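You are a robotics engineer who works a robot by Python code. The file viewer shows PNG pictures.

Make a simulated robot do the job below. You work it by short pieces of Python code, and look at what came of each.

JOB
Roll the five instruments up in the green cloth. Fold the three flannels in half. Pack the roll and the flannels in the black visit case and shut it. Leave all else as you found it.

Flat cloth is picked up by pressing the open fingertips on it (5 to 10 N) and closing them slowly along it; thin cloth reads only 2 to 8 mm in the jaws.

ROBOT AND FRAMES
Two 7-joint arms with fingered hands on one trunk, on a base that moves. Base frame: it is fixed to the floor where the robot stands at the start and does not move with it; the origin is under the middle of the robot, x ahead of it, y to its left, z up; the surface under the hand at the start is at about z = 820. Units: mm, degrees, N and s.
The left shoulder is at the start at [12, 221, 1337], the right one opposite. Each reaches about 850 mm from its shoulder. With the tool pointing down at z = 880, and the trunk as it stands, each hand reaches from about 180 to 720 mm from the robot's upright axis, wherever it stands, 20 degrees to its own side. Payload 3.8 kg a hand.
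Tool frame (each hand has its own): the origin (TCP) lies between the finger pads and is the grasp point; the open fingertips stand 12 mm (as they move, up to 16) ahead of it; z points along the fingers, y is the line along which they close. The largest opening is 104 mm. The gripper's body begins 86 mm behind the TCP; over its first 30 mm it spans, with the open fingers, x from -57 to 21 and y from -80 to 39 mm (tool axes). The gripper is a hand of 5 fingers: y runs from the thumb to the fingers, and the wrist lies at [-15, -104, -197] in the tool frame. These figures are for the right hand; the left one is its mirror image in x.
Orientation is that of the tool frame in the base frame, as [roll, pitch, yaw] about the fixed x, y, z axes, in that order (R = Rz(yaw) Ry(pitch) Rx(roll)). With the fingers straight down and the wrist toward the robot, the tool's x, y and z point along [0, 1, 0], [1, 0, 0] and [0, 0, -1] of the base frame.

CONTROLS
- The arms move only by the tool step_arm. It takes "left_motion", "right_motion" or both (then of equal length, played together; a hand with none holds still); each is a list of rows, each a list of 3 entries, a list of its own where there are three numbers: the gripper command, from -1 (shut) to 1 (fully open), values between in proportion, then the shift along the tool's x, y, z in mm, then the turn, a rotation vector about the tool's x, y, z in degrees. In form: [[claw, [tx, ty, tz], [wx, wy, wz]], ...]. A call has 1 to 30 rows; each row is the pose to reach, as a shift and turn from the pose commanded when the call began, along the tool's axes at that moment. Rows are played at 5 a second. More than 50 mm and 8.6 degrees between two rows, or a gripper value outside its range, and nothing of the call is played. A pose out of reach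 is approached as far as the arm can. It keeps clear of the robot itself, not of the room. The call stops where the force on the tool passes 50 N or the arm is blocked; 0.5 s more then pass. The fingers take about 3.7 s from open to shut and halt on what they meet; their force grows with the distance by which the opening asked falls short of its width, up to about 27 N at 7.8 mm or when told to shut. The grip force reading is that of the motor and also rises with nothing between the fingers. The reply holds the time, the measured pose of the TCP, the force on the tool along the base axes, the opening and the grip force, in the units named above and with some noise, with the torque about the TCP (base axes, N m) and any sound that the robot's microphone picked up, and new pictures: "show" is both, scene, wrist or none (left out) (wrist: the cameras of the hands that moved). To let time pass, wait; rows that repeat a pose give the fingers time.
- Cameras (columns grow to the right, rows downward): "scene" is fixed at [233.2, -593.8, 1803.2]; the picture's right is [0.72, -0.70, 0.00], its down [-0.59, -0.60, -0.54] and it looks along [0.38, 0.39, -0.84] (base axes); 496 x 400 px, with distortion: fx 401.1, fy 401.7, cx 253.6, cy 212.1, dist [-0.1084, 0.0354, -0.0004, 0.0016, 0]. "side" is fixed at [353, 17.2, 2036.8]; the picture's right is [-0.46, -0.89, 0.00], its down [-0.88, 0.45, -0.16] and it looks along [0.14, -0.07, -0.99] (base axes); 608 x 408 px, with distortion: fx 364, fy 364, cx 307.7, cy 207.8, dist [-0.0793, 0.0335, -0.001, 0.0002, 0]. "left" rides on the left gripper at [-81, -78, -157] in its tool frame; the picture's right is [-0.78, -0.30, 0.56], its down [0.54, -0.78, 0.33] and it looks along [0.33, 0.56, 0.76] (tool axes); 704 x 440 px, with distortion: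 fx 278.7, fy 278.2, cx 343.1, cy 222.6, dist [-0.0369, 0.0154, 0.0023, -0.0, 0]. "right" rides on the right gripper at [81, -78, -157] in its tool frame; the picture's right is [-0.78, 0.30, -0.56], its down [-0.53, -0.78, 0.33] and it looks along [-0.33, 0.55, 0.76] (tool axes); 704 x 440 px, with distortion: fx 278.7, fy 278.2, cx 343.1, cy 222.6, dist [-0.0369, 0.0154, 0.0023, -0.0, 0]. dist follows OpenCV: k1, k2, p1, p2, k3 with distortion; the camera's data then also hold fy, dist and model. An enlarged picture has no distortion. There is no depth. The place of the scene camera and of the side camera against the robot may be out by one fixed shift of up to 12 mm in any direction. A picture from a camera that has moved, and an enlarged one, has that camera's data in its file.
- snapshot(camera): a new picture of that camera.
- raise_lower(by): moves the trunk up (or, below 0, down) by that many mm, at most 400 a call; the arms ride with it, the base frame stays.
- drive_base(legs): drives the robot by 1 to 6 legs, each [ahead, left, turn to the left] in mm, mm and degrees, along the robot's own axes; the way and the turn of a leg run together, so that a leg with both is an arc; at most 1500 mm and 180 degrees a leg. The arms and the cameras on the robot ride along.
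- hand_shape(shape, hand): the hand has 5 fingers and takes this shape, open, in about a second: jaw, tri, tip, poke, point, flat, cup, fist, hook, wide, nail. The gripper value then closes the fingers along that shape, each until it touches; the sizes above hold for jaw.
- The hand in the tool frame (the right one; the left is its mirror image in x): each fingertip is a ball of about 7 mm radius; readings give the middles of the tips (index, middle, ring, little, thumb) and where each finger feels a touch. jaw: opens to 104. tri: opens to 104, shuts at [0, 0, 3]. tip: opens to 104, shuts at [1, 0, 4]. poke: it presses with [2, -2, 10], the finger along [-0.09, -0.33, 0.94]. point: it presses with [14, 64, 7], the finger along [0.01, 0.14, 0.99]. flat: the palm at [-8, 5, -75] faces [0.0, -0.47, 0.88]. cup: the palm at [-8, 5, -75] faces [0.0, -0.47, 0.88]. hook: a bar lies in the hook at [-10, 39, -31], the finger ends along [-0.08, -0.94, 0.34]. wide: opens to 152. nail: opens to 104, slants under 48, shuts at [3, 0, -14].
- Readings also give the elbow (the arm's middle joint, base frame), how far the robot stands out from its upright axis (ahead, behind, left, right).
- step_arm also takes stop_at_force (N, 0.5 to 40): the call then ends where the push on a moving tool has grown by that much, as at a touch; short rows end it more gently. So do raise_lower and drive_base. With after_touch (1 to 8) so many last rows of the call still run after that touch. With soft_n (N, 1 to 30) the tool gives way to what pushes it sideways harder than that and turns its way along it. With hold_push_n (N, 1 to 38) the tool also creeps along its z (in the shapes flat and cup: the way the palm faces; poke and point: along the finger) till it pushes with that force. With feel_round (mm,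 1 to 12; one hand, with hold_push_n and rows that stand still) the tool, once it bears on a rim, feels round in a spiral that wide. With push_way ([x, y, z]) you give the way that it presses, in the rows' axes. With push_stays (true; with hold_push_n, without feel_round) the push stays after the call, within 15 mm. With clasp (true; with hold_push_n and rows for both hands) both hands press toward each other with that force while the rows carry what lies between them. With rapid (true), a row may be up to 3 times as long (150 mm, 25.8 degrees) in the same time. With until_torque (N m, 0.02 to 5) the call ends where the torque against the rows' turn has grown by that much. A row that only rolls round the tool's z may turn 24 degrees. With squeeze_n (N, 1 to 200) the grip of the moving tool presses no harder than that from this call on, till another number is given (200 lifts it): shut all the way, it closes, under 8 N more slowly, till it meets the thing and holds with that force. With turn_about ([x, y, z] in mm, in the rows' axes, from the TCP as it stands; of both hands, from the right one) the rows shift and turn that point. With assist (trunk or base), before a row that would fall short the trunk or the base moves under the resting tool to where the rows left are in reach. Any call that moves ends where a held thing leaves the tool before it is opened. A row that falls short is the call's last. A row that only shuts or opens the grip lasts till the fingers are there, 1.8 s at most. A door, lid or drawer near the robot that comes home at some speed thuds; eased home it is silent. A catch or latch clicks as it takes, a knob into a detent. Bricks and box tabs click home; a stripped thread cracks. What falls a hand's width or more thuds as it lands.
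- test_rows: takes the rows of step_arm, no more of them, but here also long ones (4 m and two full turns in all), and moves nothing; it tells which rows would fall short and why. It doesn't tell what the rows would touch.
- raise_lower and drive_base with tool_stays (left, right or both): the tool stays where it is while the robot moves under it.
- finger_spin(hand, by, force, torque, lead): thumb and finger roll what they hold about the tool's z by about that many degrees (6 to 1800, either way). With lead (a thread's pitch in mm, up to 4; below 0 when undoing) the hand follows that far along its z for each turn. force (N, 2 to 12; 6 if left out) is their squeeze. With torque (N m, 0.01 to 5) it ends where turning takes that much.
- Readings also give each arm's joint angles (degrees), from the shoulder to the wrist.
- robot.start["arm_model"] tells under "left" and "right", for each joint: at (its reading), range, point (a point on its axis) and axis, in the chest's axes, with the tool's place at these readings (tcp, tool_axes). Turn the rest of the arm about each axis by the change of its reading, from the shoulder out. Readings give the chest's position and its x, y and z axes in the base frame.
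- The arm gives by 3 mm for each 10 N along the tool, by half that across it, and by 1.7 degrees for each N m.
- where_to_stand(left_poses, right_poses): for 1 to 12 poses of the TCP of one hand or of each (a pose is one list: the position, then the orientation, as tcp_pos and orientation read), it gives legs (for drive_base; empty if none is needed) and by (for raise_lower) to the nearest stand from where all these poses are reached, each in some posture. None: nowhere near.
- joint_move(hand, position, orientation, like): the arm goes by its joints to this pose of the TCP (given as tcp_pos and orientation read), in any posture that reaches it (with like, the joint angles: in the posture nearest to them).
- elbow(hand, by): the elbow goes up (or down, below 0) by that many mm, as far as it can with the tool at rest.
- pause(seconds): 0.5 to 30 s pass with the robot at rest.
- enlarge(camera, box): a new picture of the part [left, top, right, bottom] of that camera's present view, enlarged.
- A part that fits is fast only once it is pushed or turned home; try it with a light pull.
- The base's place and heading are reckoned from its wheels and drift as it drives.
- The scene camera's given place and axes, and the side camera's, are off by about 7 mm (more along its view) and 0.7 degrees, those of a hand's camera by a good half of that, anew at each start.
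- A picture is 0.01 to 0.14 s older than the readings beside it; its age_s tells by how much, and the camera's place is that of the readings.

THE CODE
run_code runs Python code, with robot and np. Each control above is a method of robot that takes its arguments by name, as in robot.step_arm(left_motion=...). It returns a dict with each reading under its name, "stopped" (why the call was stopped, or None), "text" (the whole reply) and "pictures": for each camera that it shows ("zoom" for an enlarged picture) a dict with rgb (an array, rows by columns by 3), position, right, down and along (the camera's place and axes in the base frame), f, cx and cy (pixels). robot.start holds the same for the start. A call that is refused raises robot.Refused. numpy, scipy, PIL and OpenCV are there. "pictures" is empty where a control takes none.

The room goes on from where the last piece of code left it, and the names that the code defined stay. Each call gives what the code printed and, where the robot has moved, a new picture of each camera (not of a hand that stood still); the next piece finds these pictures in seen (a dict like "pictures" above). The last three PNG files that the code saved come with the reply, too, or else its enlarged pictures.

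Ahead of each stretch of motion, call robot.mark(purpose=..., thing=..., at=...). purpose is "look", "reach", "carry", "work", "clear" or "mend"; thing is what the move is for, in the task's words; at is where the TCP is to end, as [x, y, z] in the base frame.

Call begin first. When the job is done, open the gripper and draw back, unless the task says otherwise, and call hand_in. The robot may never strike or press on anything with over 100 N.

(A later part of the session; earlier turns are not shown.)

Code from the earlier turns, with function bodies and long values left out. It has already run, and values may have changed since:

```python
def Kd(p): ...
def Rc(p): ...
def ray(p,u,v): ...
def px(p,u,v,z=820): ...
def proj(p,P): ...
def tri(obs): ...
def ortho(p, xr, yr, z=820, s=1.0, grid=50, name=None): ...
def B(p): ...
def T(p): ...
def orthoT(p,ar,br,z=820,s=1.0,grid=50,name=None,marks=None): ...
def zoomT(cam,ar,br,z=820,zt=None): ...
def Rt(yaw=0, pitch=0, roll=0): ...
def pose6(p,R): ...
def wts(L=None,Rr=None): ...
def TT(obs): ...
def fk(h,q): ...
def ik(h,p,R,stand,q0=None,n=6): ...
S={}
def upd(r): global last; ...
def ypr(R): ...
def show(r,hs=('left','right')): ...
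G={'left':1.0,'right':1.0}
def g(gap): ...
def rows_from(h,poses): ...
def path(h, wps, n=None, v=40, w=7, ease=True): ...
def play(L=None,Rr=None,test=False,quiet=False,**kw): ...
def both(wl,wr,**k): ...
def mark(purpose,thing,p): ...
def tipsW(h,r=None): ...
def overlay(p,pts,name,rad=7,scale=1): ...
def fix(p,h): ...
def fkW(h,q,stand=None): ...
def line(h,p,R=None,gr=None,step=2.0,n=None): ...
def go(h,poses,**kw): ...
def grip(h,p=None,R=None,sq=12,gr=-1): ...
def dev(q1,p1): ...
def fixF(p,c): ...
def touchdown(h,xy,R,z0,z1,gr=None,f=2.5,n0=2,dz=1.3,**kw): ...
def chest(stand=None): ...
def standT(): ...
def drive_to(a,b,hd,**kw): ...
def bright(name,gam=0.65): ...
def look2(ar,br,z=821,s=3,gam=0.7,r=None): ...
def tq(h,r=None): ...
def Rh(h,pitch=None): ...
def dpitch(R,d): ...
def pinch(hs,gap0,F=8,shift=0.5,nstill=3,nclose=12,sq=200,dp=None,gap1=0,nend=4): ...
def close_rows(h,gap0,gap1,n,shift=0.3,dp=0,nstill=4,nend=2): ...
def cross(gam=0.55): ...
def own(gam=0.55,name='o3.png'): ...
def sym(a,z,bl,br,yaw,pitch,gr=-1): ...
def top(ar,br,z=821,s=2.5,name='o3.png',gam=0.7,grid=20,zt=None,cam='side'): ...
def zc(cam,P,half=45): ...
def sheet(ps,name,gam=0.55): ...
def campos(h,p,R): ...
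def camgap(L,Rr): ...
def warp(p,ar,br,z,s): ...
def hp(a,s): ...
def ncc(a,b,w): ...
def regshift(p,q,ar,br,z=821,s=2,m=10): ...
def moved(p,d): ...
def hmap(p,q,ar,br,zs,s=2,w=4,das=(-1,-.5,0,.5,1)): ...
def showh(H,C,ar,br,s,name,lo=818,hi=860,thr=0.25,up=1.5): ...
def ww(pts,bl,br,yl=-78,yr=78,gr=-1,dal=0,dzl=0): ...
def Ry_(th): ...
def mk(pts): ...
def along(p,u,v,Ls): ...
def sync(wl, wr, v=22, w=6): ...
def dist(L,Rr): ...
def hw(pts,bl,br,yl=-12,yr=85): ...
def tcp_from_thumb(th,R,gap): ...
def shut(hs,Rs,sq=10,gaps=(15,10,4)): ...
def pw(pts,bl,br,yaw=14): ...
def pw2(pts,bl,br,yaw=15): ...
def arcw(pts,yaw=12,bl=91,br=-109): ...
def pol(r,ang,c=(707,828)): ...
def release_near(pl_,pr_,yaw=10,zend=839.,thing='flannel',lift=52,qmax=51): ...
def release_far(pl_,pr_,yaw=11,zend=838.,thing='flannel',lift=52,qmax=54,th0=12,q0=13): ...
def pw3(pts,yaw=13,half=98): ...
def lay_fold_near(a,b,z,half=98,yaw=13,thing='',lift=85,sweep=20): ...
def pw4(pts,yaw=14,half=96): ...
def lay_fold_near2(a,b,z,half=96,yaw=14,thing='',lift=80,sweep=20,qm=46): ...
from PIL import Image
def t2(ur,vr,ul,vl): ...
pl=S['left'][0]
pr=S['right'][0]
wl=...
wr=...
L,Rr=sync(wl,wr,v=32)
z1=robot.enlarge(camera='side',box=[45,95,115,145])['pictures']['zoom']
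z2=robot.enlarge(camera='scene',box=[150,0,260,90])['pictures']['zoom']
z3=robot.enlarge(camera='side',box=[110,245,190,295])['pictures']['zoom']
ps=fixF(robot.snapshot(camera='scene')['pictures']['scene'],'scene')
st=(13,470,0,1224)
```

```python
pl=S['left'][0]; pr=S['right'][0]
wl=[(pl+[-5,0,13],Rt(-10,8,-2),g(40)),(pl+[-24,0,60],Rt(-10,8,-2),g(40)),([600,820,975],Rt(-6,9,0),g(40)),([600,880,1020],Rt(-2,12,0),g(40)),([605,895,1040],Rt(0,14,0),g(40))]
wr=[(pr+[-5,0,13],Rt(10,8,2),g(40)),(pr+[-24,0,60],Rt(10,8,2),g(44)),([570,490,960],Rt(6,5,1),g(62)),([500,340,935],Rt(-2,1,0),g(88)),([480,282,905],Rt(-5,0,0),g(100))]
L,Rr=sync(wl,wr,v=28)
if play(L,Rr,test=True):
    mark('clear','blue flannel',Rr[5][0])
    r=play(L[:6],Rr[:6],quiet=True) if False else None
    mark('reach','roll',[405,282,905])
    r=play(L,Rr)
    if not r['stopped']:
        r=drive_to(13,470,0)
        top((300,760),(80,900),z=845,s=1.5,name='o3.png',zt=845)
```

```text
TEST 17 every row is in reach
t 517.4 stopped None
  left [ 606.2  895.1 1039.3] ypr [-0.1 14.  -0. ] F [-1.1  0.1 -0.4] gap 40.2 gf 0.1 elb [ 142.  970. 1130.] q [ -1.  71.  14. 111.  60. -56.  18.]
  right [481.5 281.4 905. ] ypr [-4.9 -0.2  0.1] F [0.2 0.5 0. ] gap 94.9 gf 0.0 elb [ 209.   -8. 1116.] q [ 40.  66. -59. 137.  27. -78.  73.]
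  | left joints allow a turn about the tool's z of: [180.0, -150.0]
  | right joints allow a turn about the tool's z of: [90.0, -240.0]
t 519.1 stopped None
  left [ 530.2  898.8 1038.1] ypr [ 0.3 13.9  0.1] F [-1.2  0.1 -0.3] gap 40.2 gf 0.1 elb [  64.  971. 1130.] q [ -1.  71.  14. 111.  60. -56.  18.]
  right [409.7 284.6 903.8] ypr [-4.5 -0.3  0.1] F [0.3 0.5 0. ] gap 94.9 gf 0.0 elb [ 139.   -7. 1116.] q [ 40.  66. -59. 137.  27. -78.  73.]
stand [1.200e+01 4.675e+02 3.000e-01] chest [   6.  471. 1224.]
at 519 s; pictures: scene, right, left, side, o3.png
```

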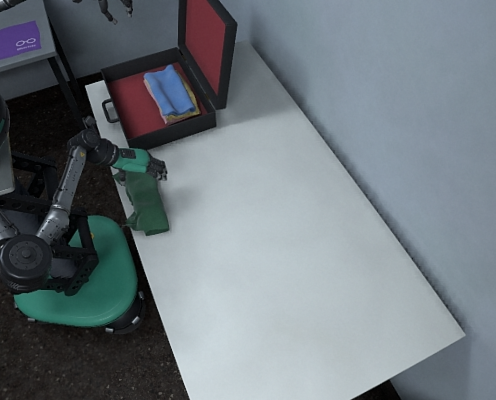

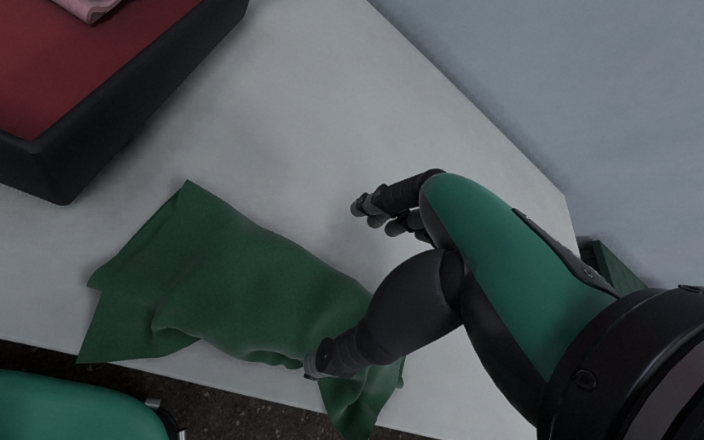

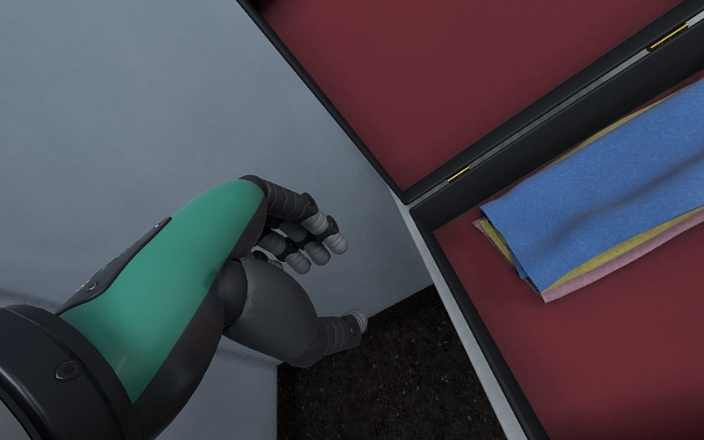

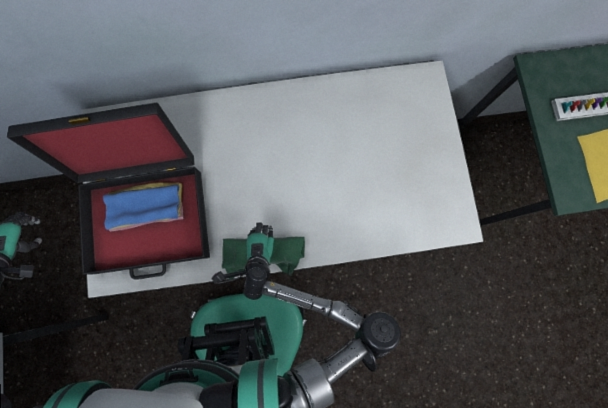

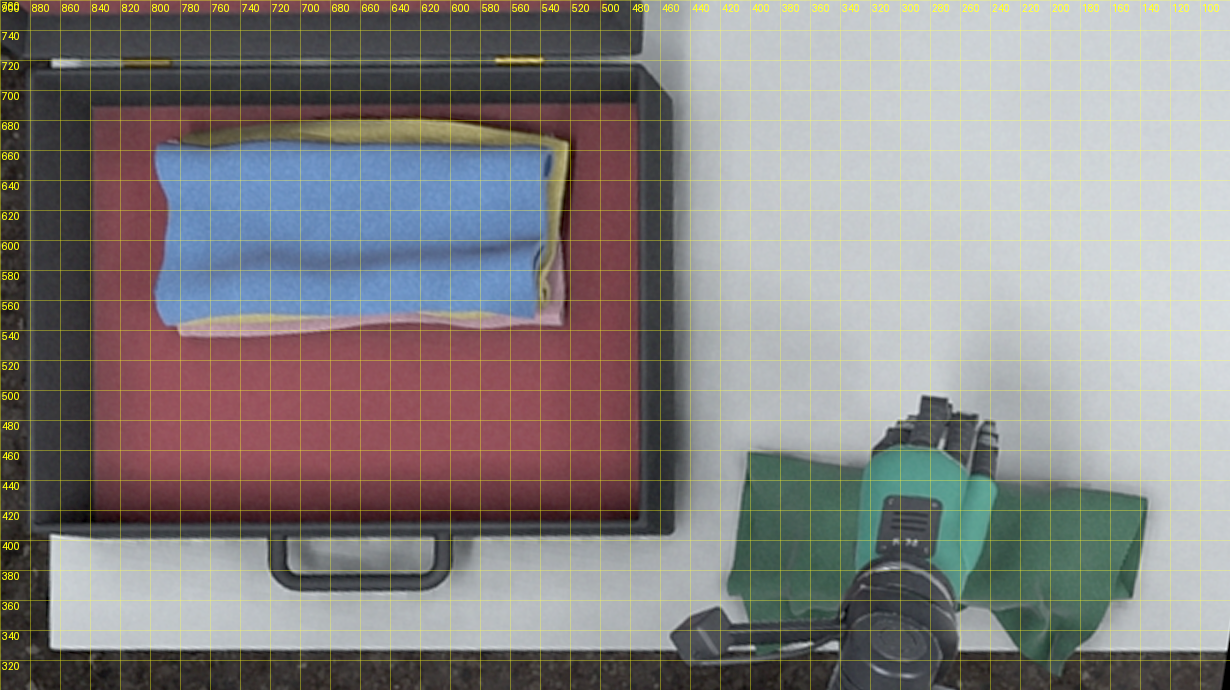

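```python
z1=zc('scene',[600,600,850],half=110); z2=zc('left',[600,750,850],half=110)
for i,z in enumerate((z1,z2)):
    im=(255*(z['rgb']/255.)**0.6).astype(np.uint8); I=Image.fromarray(im); I.resize((int(I.width*1.8),int(I.height*1.8)),Image.BICUBIC).save(f'o{i+1}.png')
p=fix(robot.snapshot(camera='right')['pictures']['right'],'right'); orthoT(p,(280,520),(120,500),z=838,s=2.8,grid=20,name='o3.png',marks=list(tipsW('right'))); bright('o3.png',0.55)
```

```text
at 519 s; pictures: o1.png, o2.png, o3.png
```

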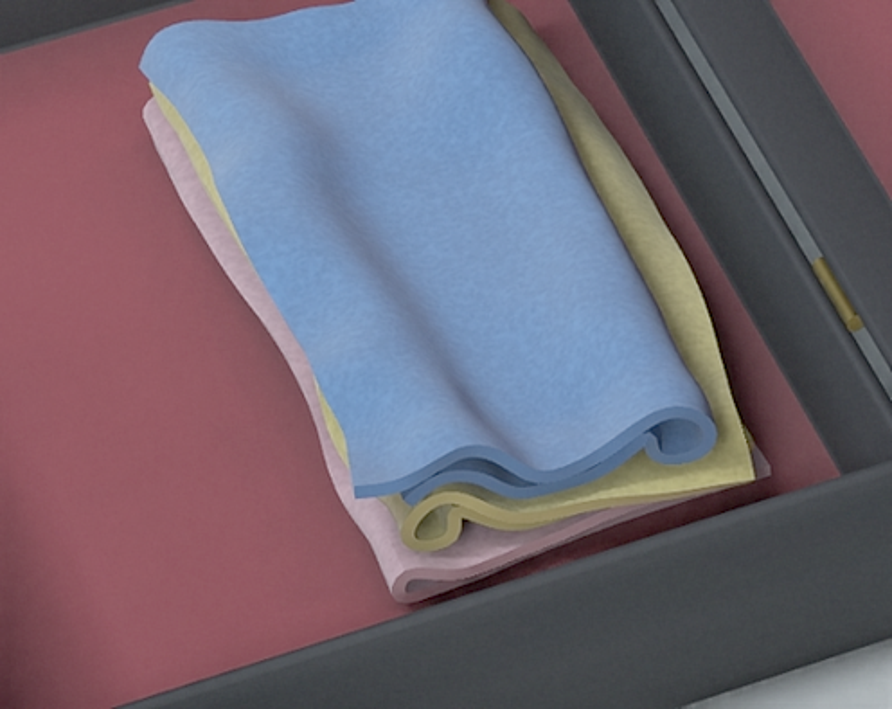

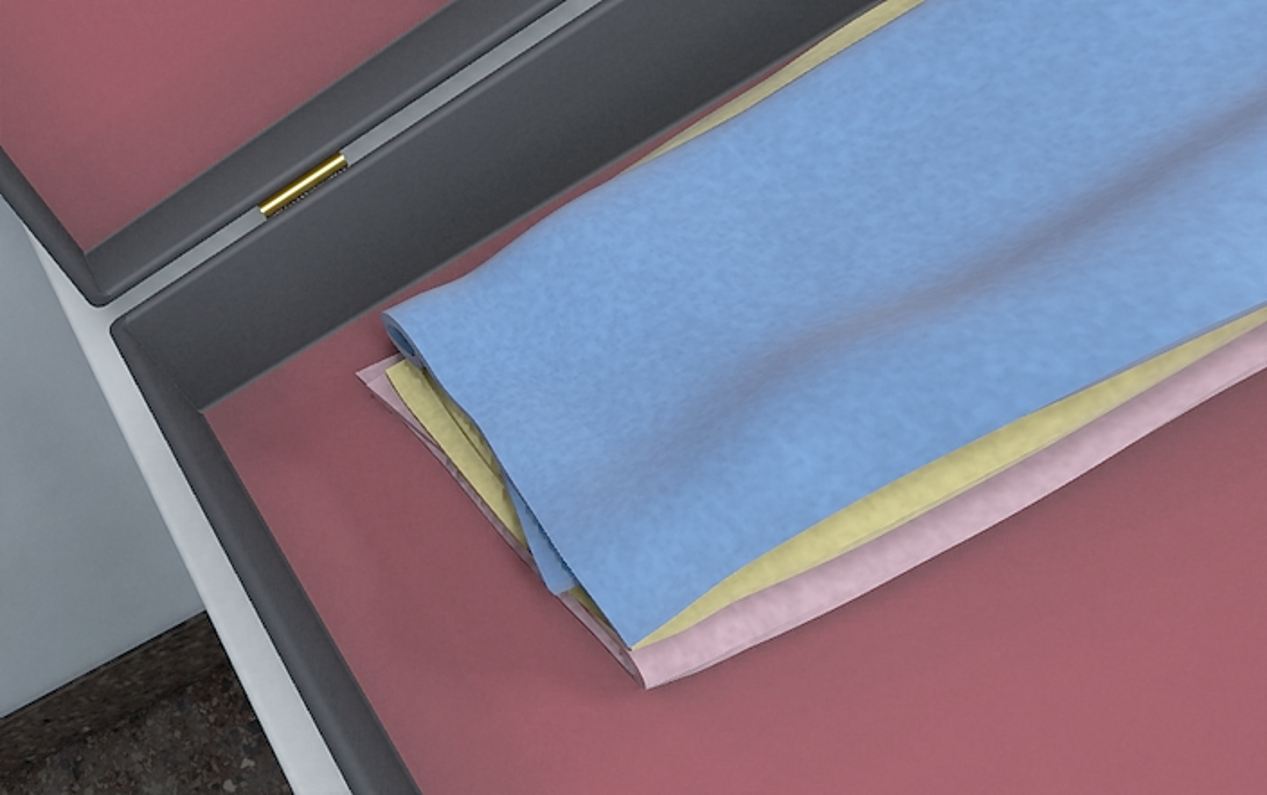

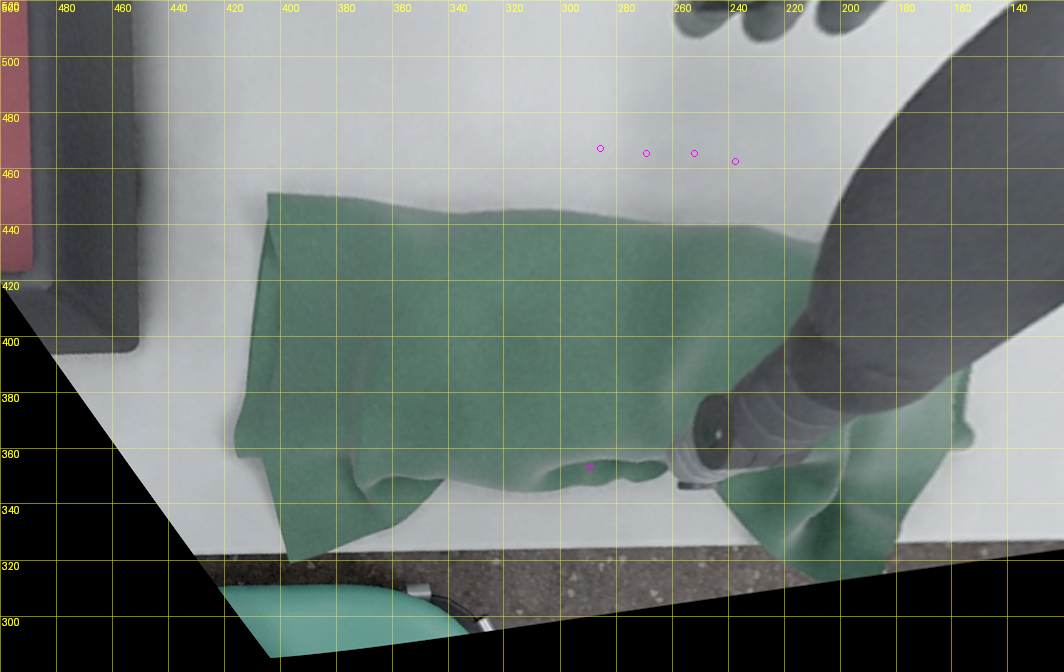

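```python
Rg=Rt(-4,0,0)
mark('reach','roll',[394,281,834])
rows=path('right',[([396,282,875],Rg,1.0),([394,281,850],Rg,1.0),([394,281,834],Rg,1.0)],v=12)
r=go('right',rows)
p=fix(robot.snapshot(camera='right')['pictures']['right'],'right'); im=(255*(p['rgb']/255.)**0.5).astype(np.uint8); Image.fromarray(im).resize((1408,880),Image.BICUBIC).save('o1.png')
```

```text
t 521.5 stopped None
  right [392.8 281.5 834.8] ypr [-4.   0.3  0. ] F [-0.   0.4  0.3] gap 102.3 gf 0.0 elb [ 123.   -5. 1098.] q [ 31.  66. -64. 132.  14. -70.  77.]
  | right joints allow a turn about the tool's z of: [90.0, -240.0]
at 522 s; pictures: scene, right, side, o1.png
```

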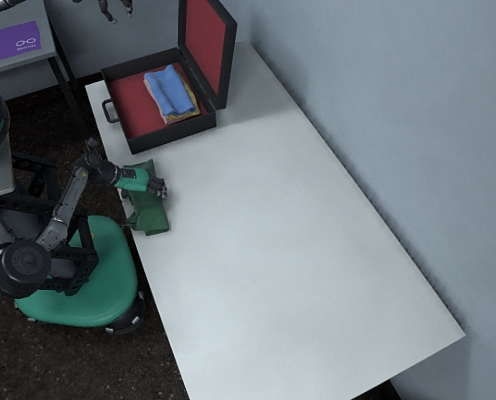

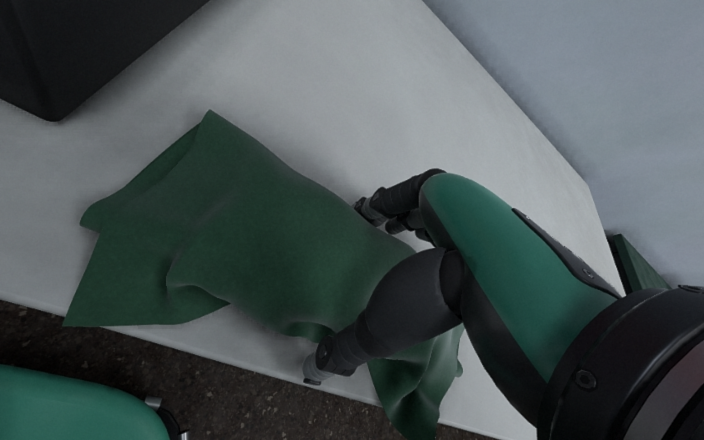

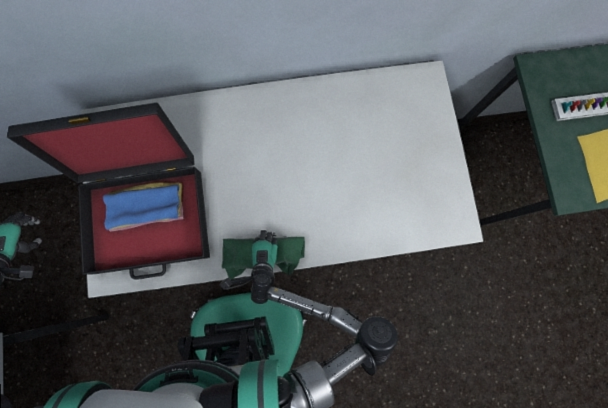

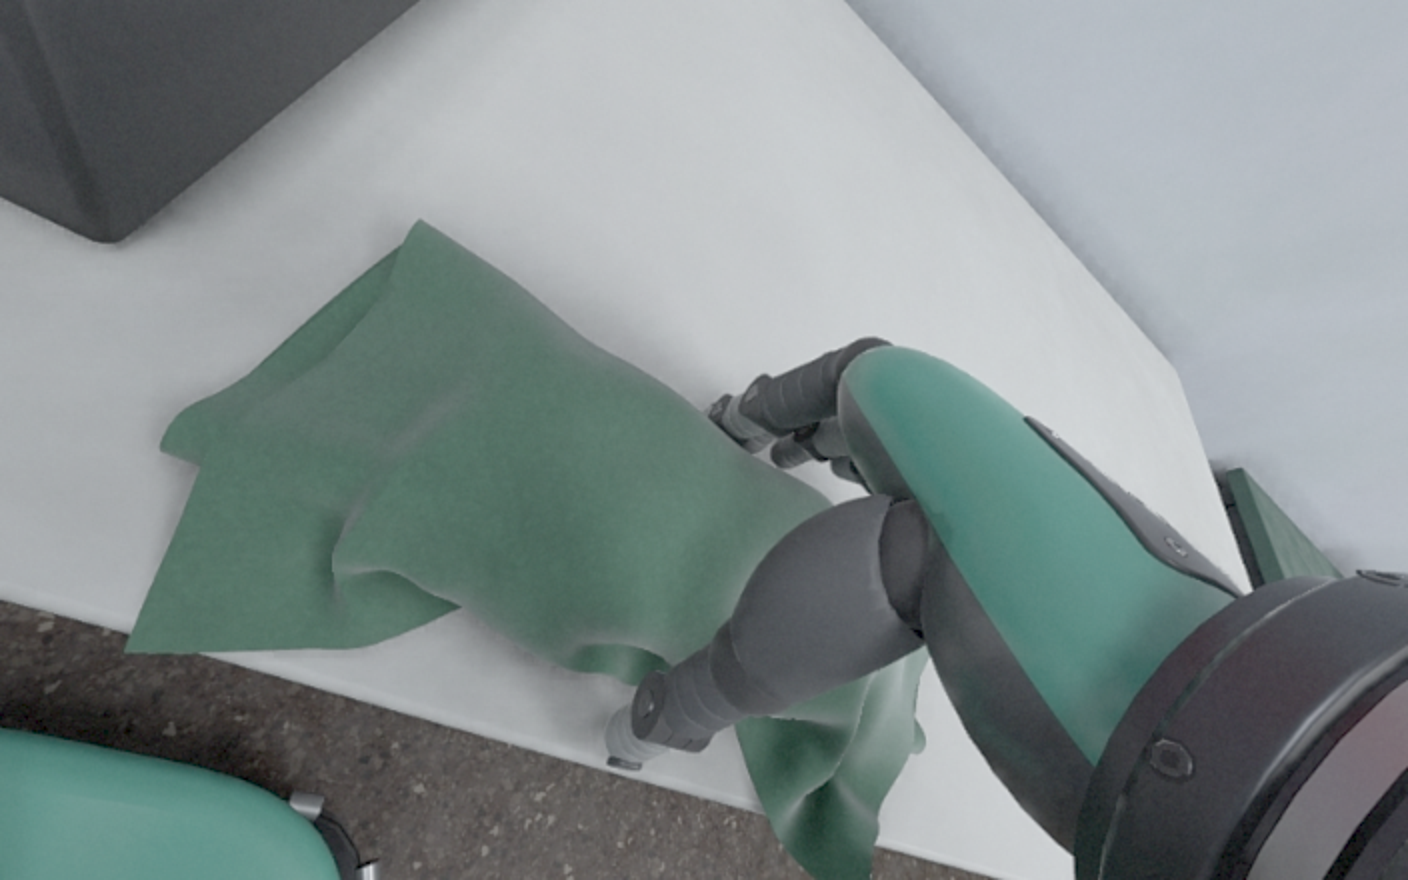

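```python
rows=[(np.array([394-0.5*k,281,833.]),Rg,g(q)) for k,q in enumerate((98,92,86,80,74))]+[(np.array([392,281,833.]),Rg,-1)]
r=go('right',rows,squeeze_n=14,quiet=True)
for k in range(3):
    if last['right_finger_force']>10: break
    upd(robot.pause(seconds=0.5))
show(last,['right']); print(last['right_fingertips'])
p=fix(robot.snapshot(camera='right')['pictures']['right'],'right'); im=(255*(p['rgb']/255.)**0.5).astype(np.uint8); Image.fromarray(im).resize((1408,880),Image.BICUBIC).save('o1.png')
```

```text
t 526.9 stopped None
  right [391.3 280.1 833.2] ypr [-4.  -0.2  0.2] F [0.4 0.6 0.1] gap 69.2 gf 14.4 elb [ 122.   -5. 1099.] q [ 31.  66. -64. 132.  14. -70.  77.]
  | right joints allow a turn about the tool's z of: [90.0, -240.0]
[[6.0, 42.1, 5.9], [-11.0, 43.0, 3.9], [-27.8, 41.6, 0.5], [-43.1, 39.8, -11.5], [0.8, -38.4, 2.6]]
at 527 s; pictures: scene, right, side, o1.png
```

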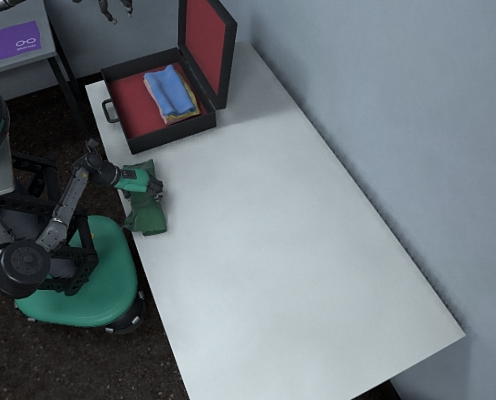

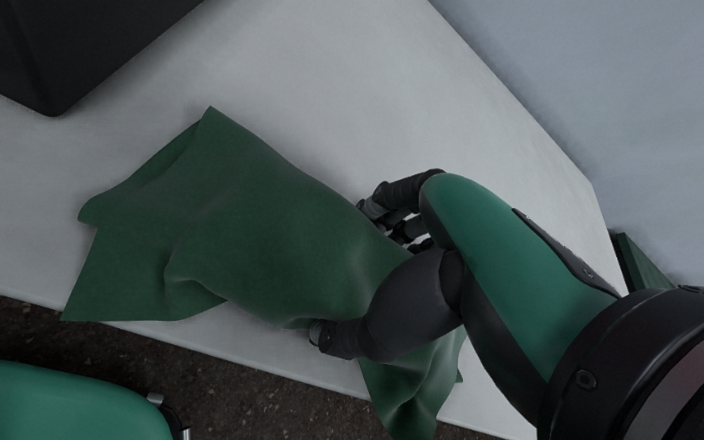

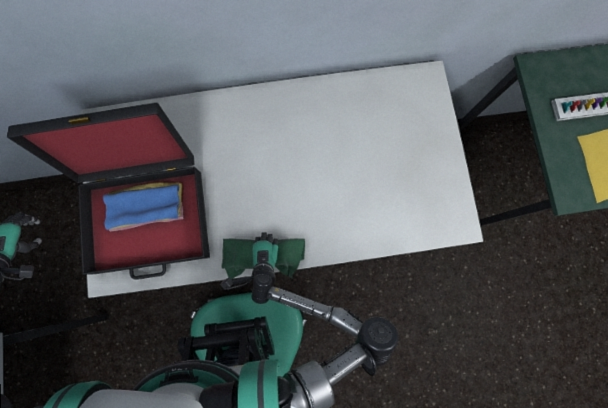

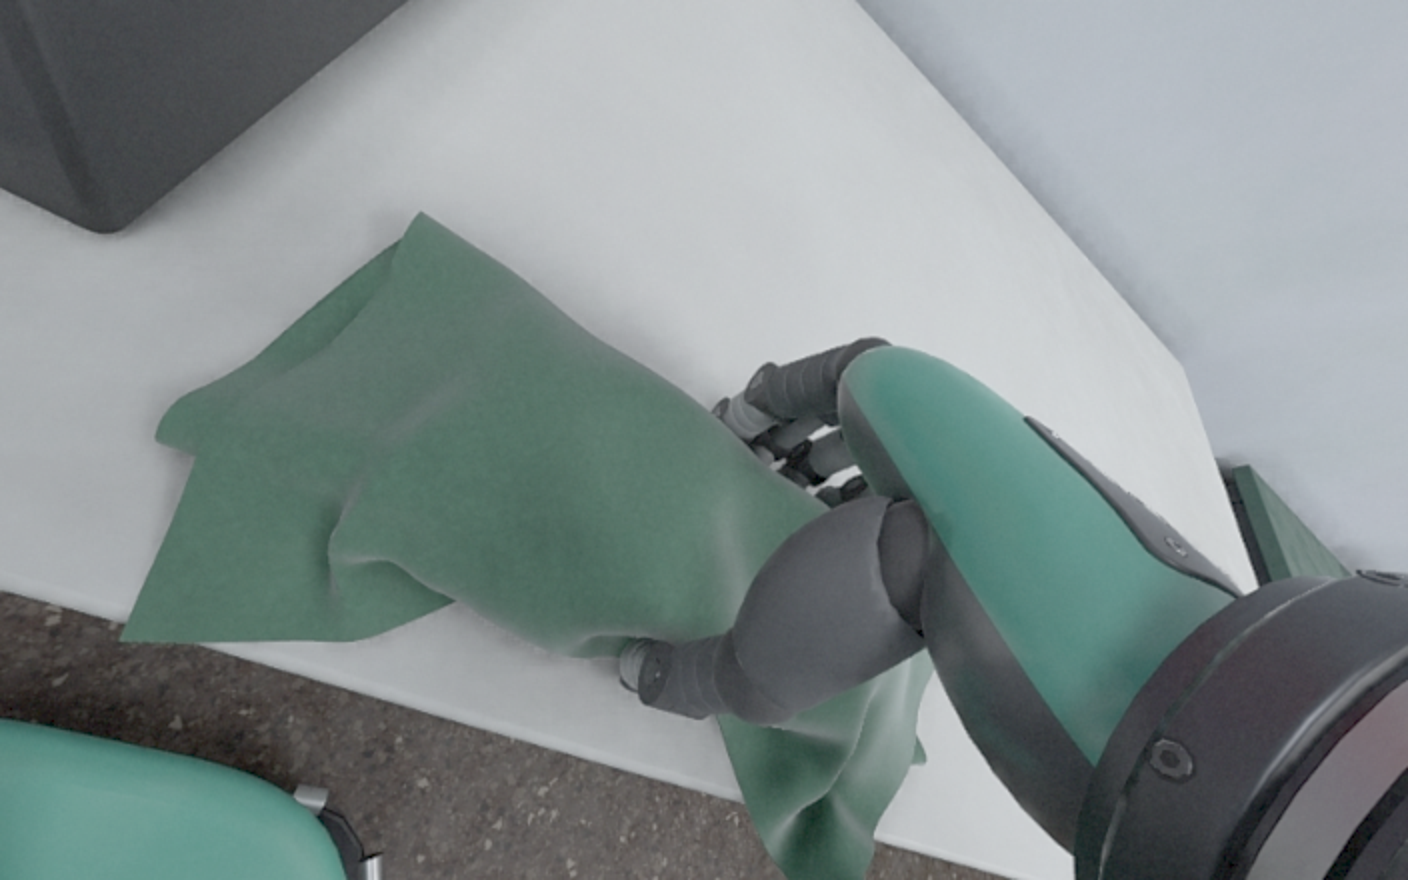

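```python
mark('carry','roll',[510,662,950])
rows=path('right',[([395,281,850],Rg,-1),([420,283,885],Rt(-3),-1)],v=9)
r=go('right',rows)
print(tq('right'))
z1=zc('scene',[420,283,870],half=130); z2=zc('side',[420,283,870],half=150)
for i,z in enumerate((z1,z2)):
    im=(255*(z['rgb']/255.)**0.55).astype(np.uint8); I=Image.fromarray(im); I.resize((int(I.width*1.8),int(I.height*1.8)),Image.BICUBIC).save(f'o{i+2}.png')
p=fix(robot.snapshot(camera='right')['pictures']['right'],'right'); im=(255*(p['rgb']/255.)**0.5).astype(np.uint8); Image.fromarray(im).resize((1408,880),Image.BICUBIC).save('o1.png')
```

```text
t 530.0 stopped None
  right [420.4 283.8 885.2] ypr [-3.  -0.2 -0.3] F [ 0.1  0.4 -2.8] gap 45.6 gf 14.6 elb [ 141.   -2. 1105.] q [ 38.  64. -59. 133.  25. -75.  70.]
  | right_touch: [-, [-10.4, 25.5, 4.8], -, -, -]
  | right joints allow a turn about the tool's z of: [50.0, -240.0]
[-0.009 -0.05   0.07 ]
at 532 s; pictures: scene, right, side, o2.png, o3.png, o1.png
```

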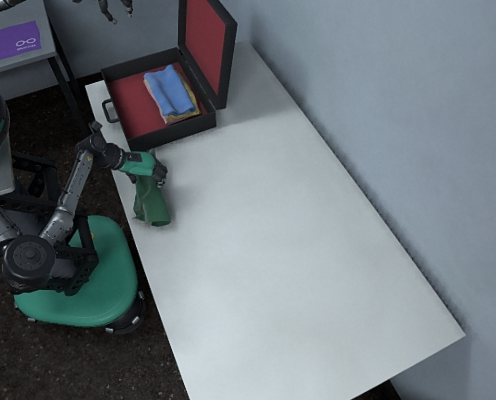

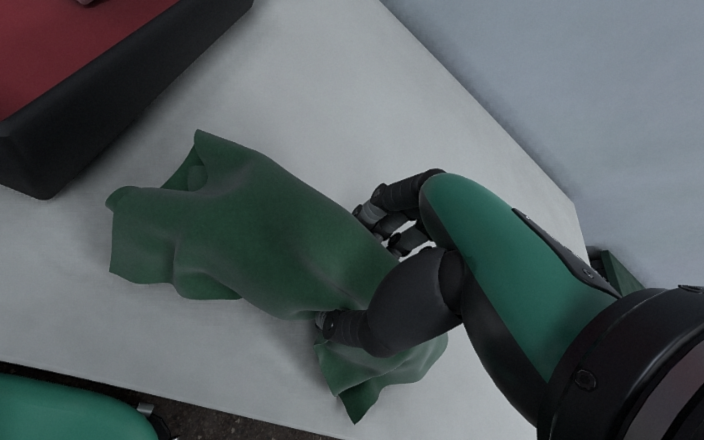

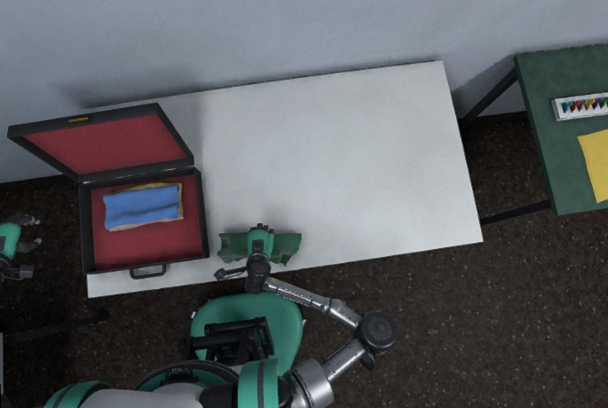

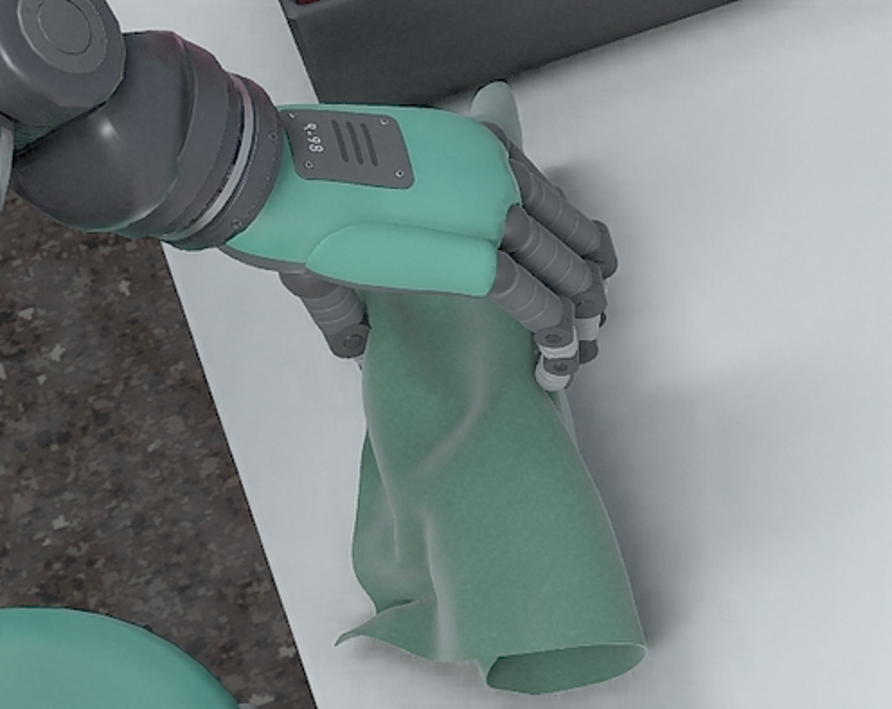

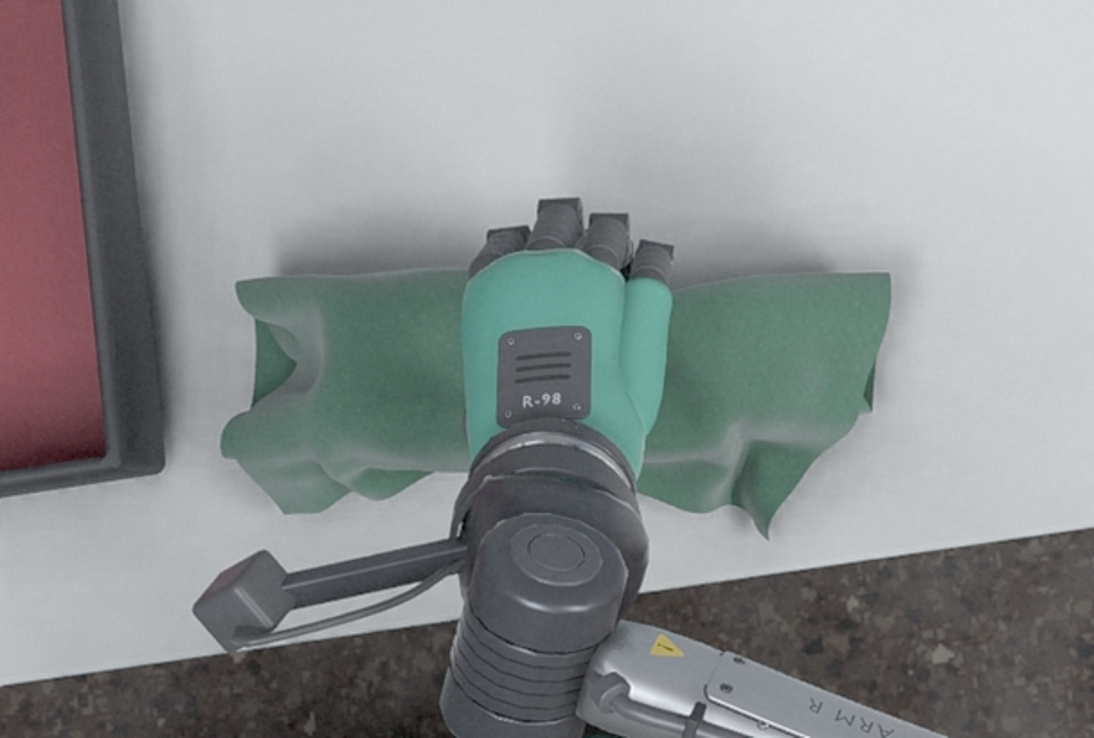

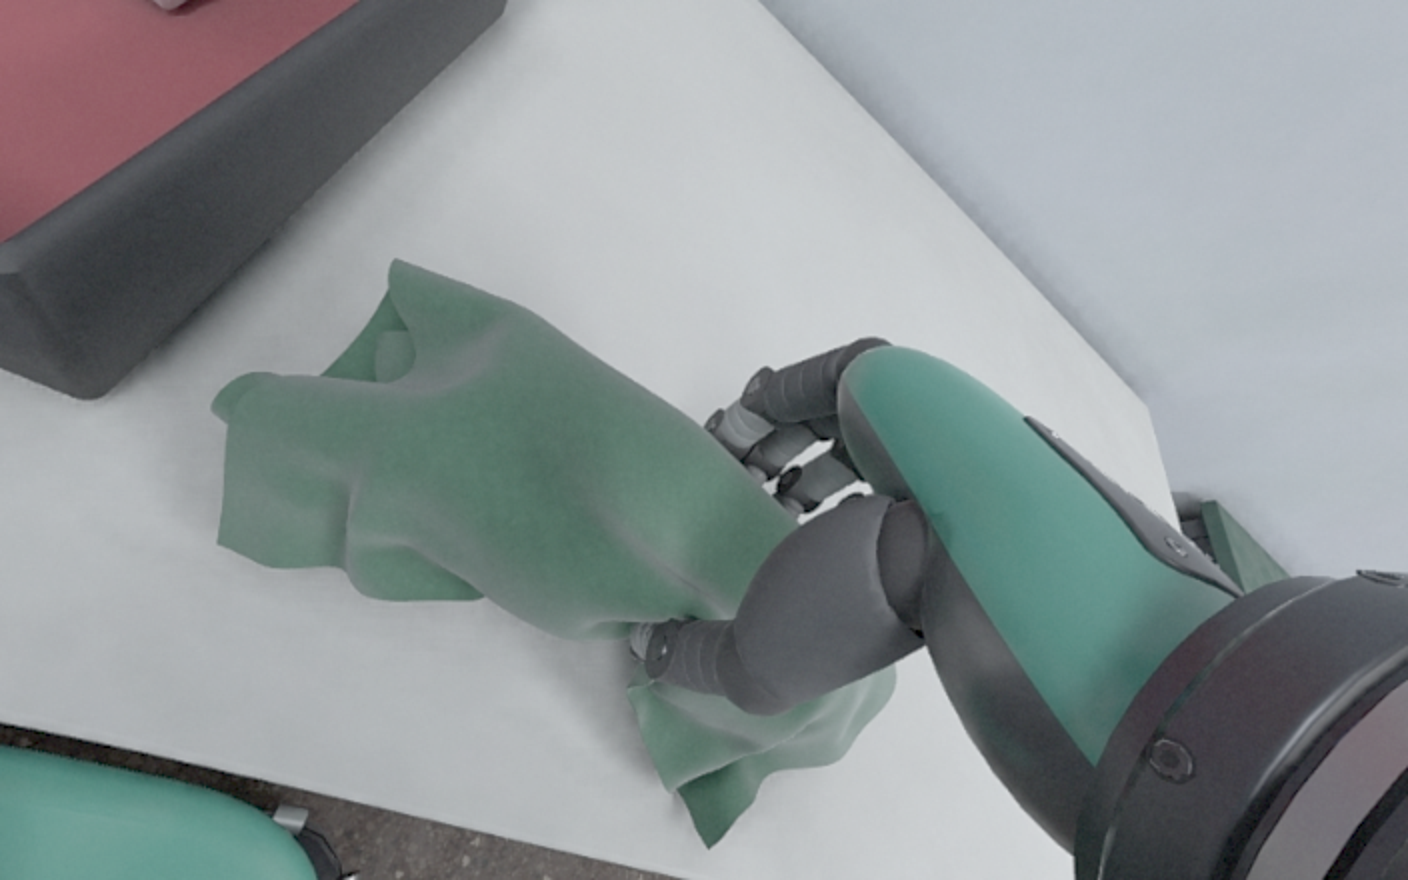

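```python
f=lambda z,u,v:(z,u/1.8,v/1.8)
print('right far corner',TT([f(z1,645,650),f(z2,889,275)]))
print('left far corner',TT([f(z1,490,88),f(z2,238,285),(p,397/2,260/2)]))
print('right ear',TT([f(z1,336,645),f(z2,768,540),(p,710/2,848/2)]))
print('left ear',TT([f(z2,286,513),(p,218/2,543/2)]))
print('right near',TT([f(z1,490,688),f(z2,873,411)]))
print(last['right_fingertips'])
```

```text
right far corner (array([441., 142., 856.]), [2.2, 1.8])
left far corner (array([472., 409., 867.]), [1.6, 2.9, 2.0])
right ear (array([340., 208., 833.]), [4.5, 0.1, 4.4])
left ear (array([381., 414., 787.]), [1.7, 2.0])
right near (array([387., 157., 846.]), [1.9, 1.5])
[[5.9, 33.1, 4.0], [-11.2, 30.9, 4.0], [-28.2, 26.4, -0.3], [-42.1, 27.1, -12.2], [2.1, -31.9, 3.0]]
at 532 s; pictures: none, as the robot has not moved
```

```python
rows=path('right',[([440,288,935],Rt(-2),-1),([475,370,970],Rt(0),-1),([505,560,972],Rt(2),-1),([513,655,962],Rt(3),-1),([514,667,930],Rt(3),-1)],v=22)
Lst=[(S['left'][0],S['left'][1],G['left'])]*len(rows)
print(camgap(Lst,rows).min())
if go('right',rows,test=True):
    r=go('right',rows)
    print(tq('right'))
    top((340,740),(440,900),z=880,s=2.2,name='o3.png',zt=880,gam=0.55)
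    z1=zc('scene',[500,660,890],half=170); im=(255*(z1['rgb']/255.)**0.55).astype(np.uint8); I=Image.fromarray(im); I.resize((int(I.width*2),int(I.height*2)),Image.BICUBIC).save('o2.png')
    p=fix(robot.snapshot(camera='left')['pictures']['left'],'left'); im=(255*(p['rgb']/255.)**0.5).astype(np.uint8); Image.fromarray(im).resize((1408,880),Image.BICUBIC).save('o1.png')
```

```text
101.0
TEST 26 every row is in reach
t 540.1 stopped None
  right [514.6 666.6 930.7] ypr [3.1 0.6 0.1] F [ 0.3  0.2 -2.8] gap 44.7 gf 14.2 elb [ 314.  330. 1135.] q [ 76. -10. -86.  69.  34. -81.  78.]
  | right_touch: [-, [-10.2, 25.2, 4.7], -, -, -]
  | right joints allow a turn about the tool's z of: [20.0, -110.0]
[ 0.014 -0.025  0.03 ]
at 541 s; pictures: scene, right, side, o3.png, o2.png, o1.png
```

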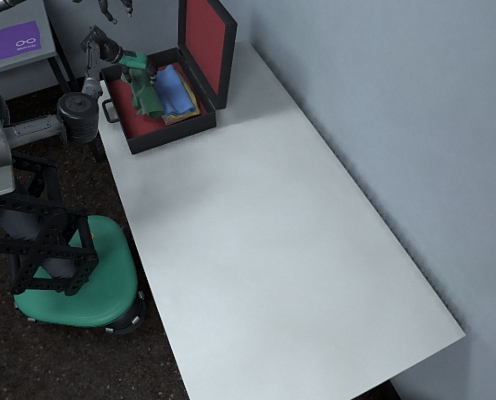

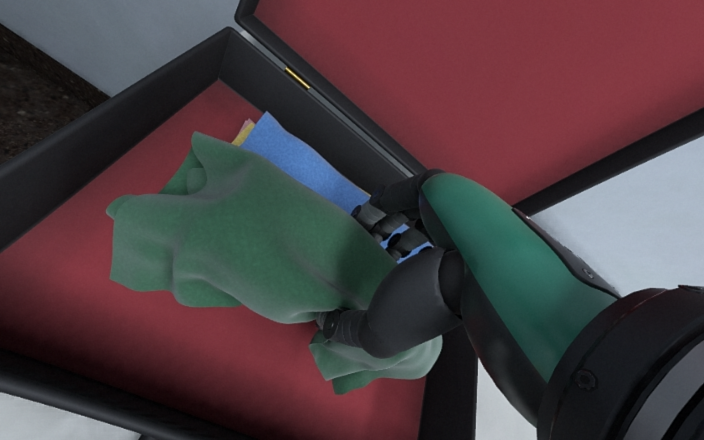

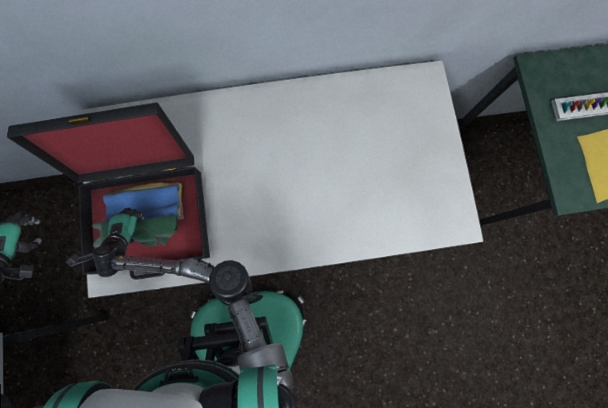

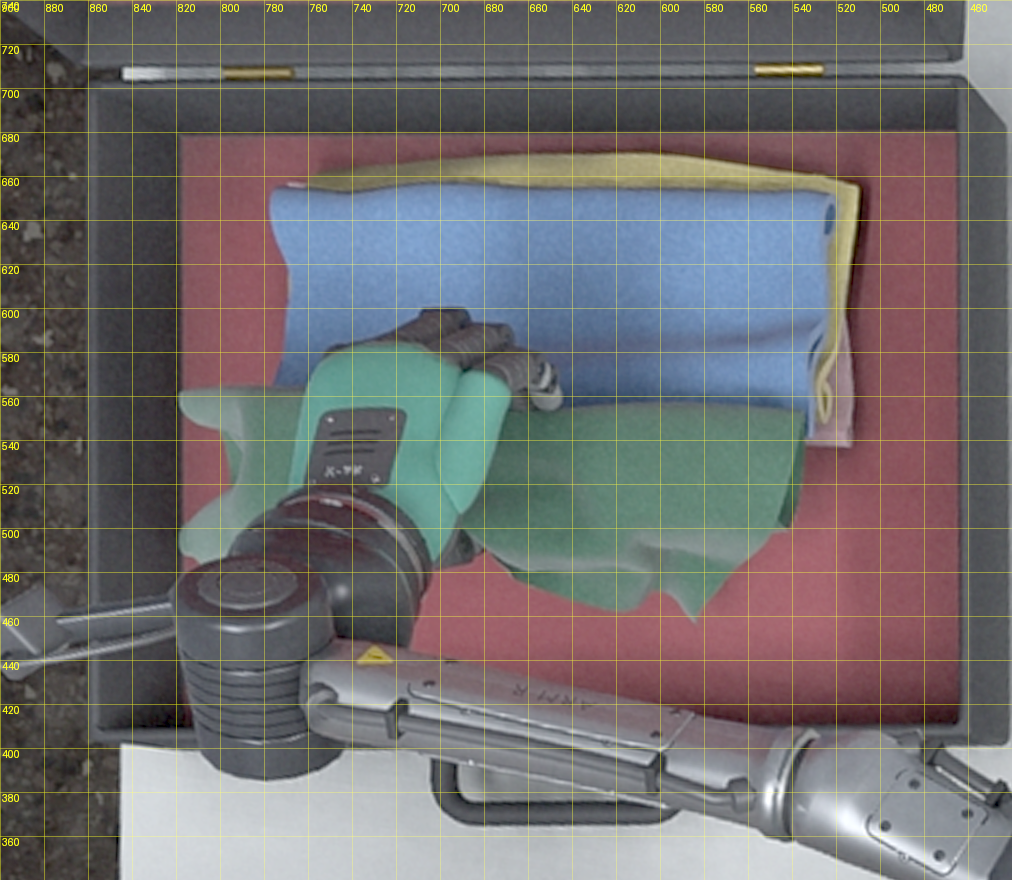

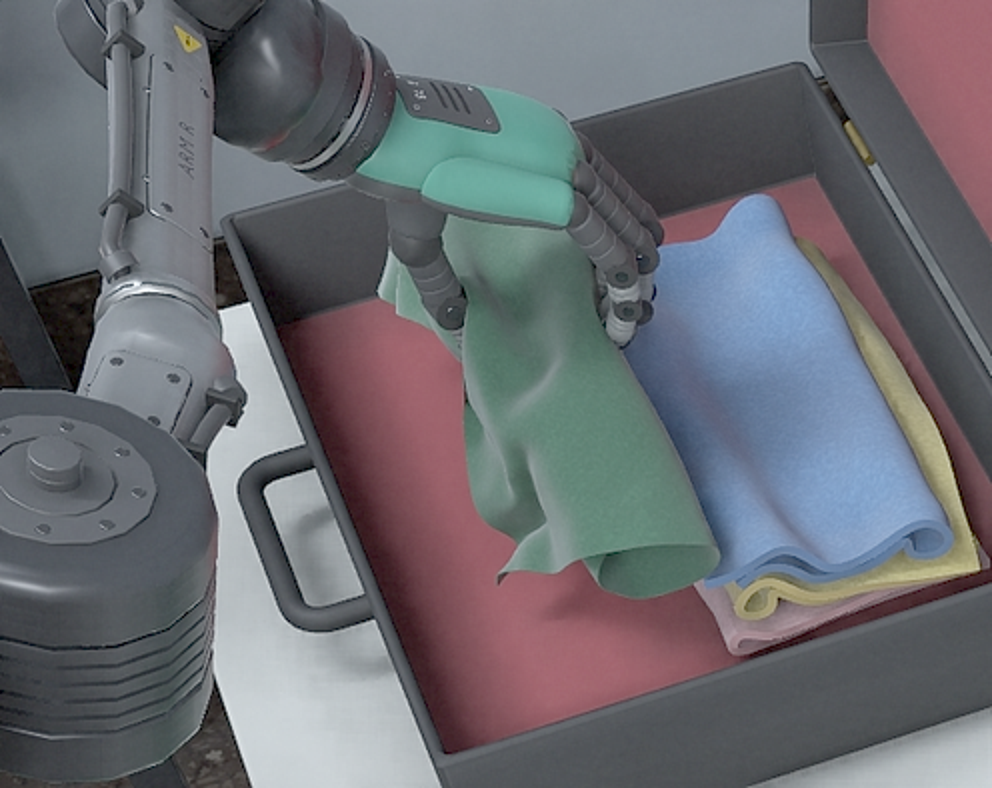

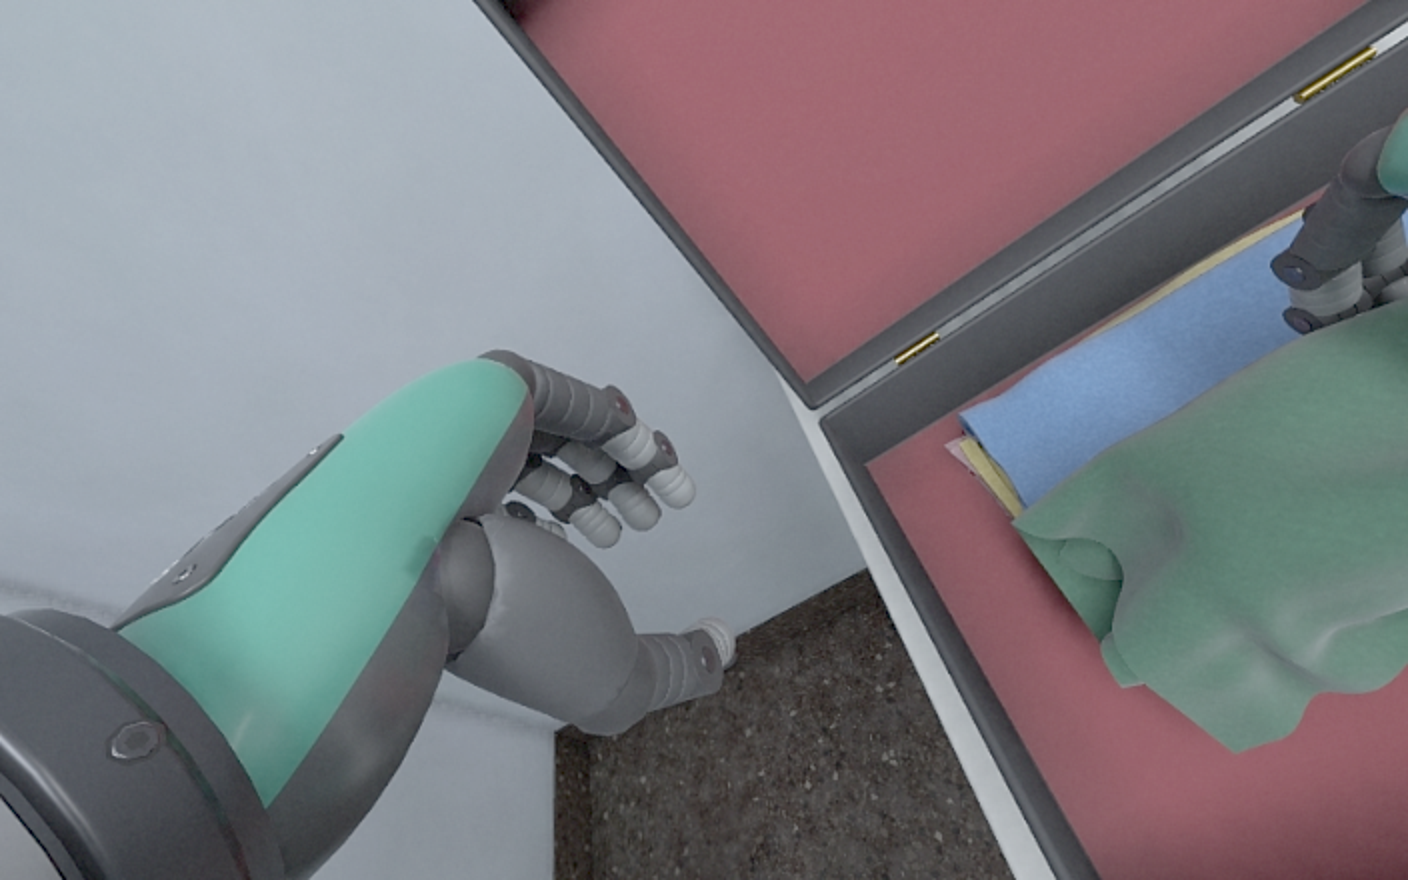

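```python
p=fix(robot.snapshot(camera='right')['pictures']['right'],'right'); orthoT(p,(340,740),(440,900),z=890,s=2.2,grid=20,name='o1.png',marks=list(tipsW('right'))); bright('o1.png',0.5)
```

```text
at 541 s; pictures: o1.png
```

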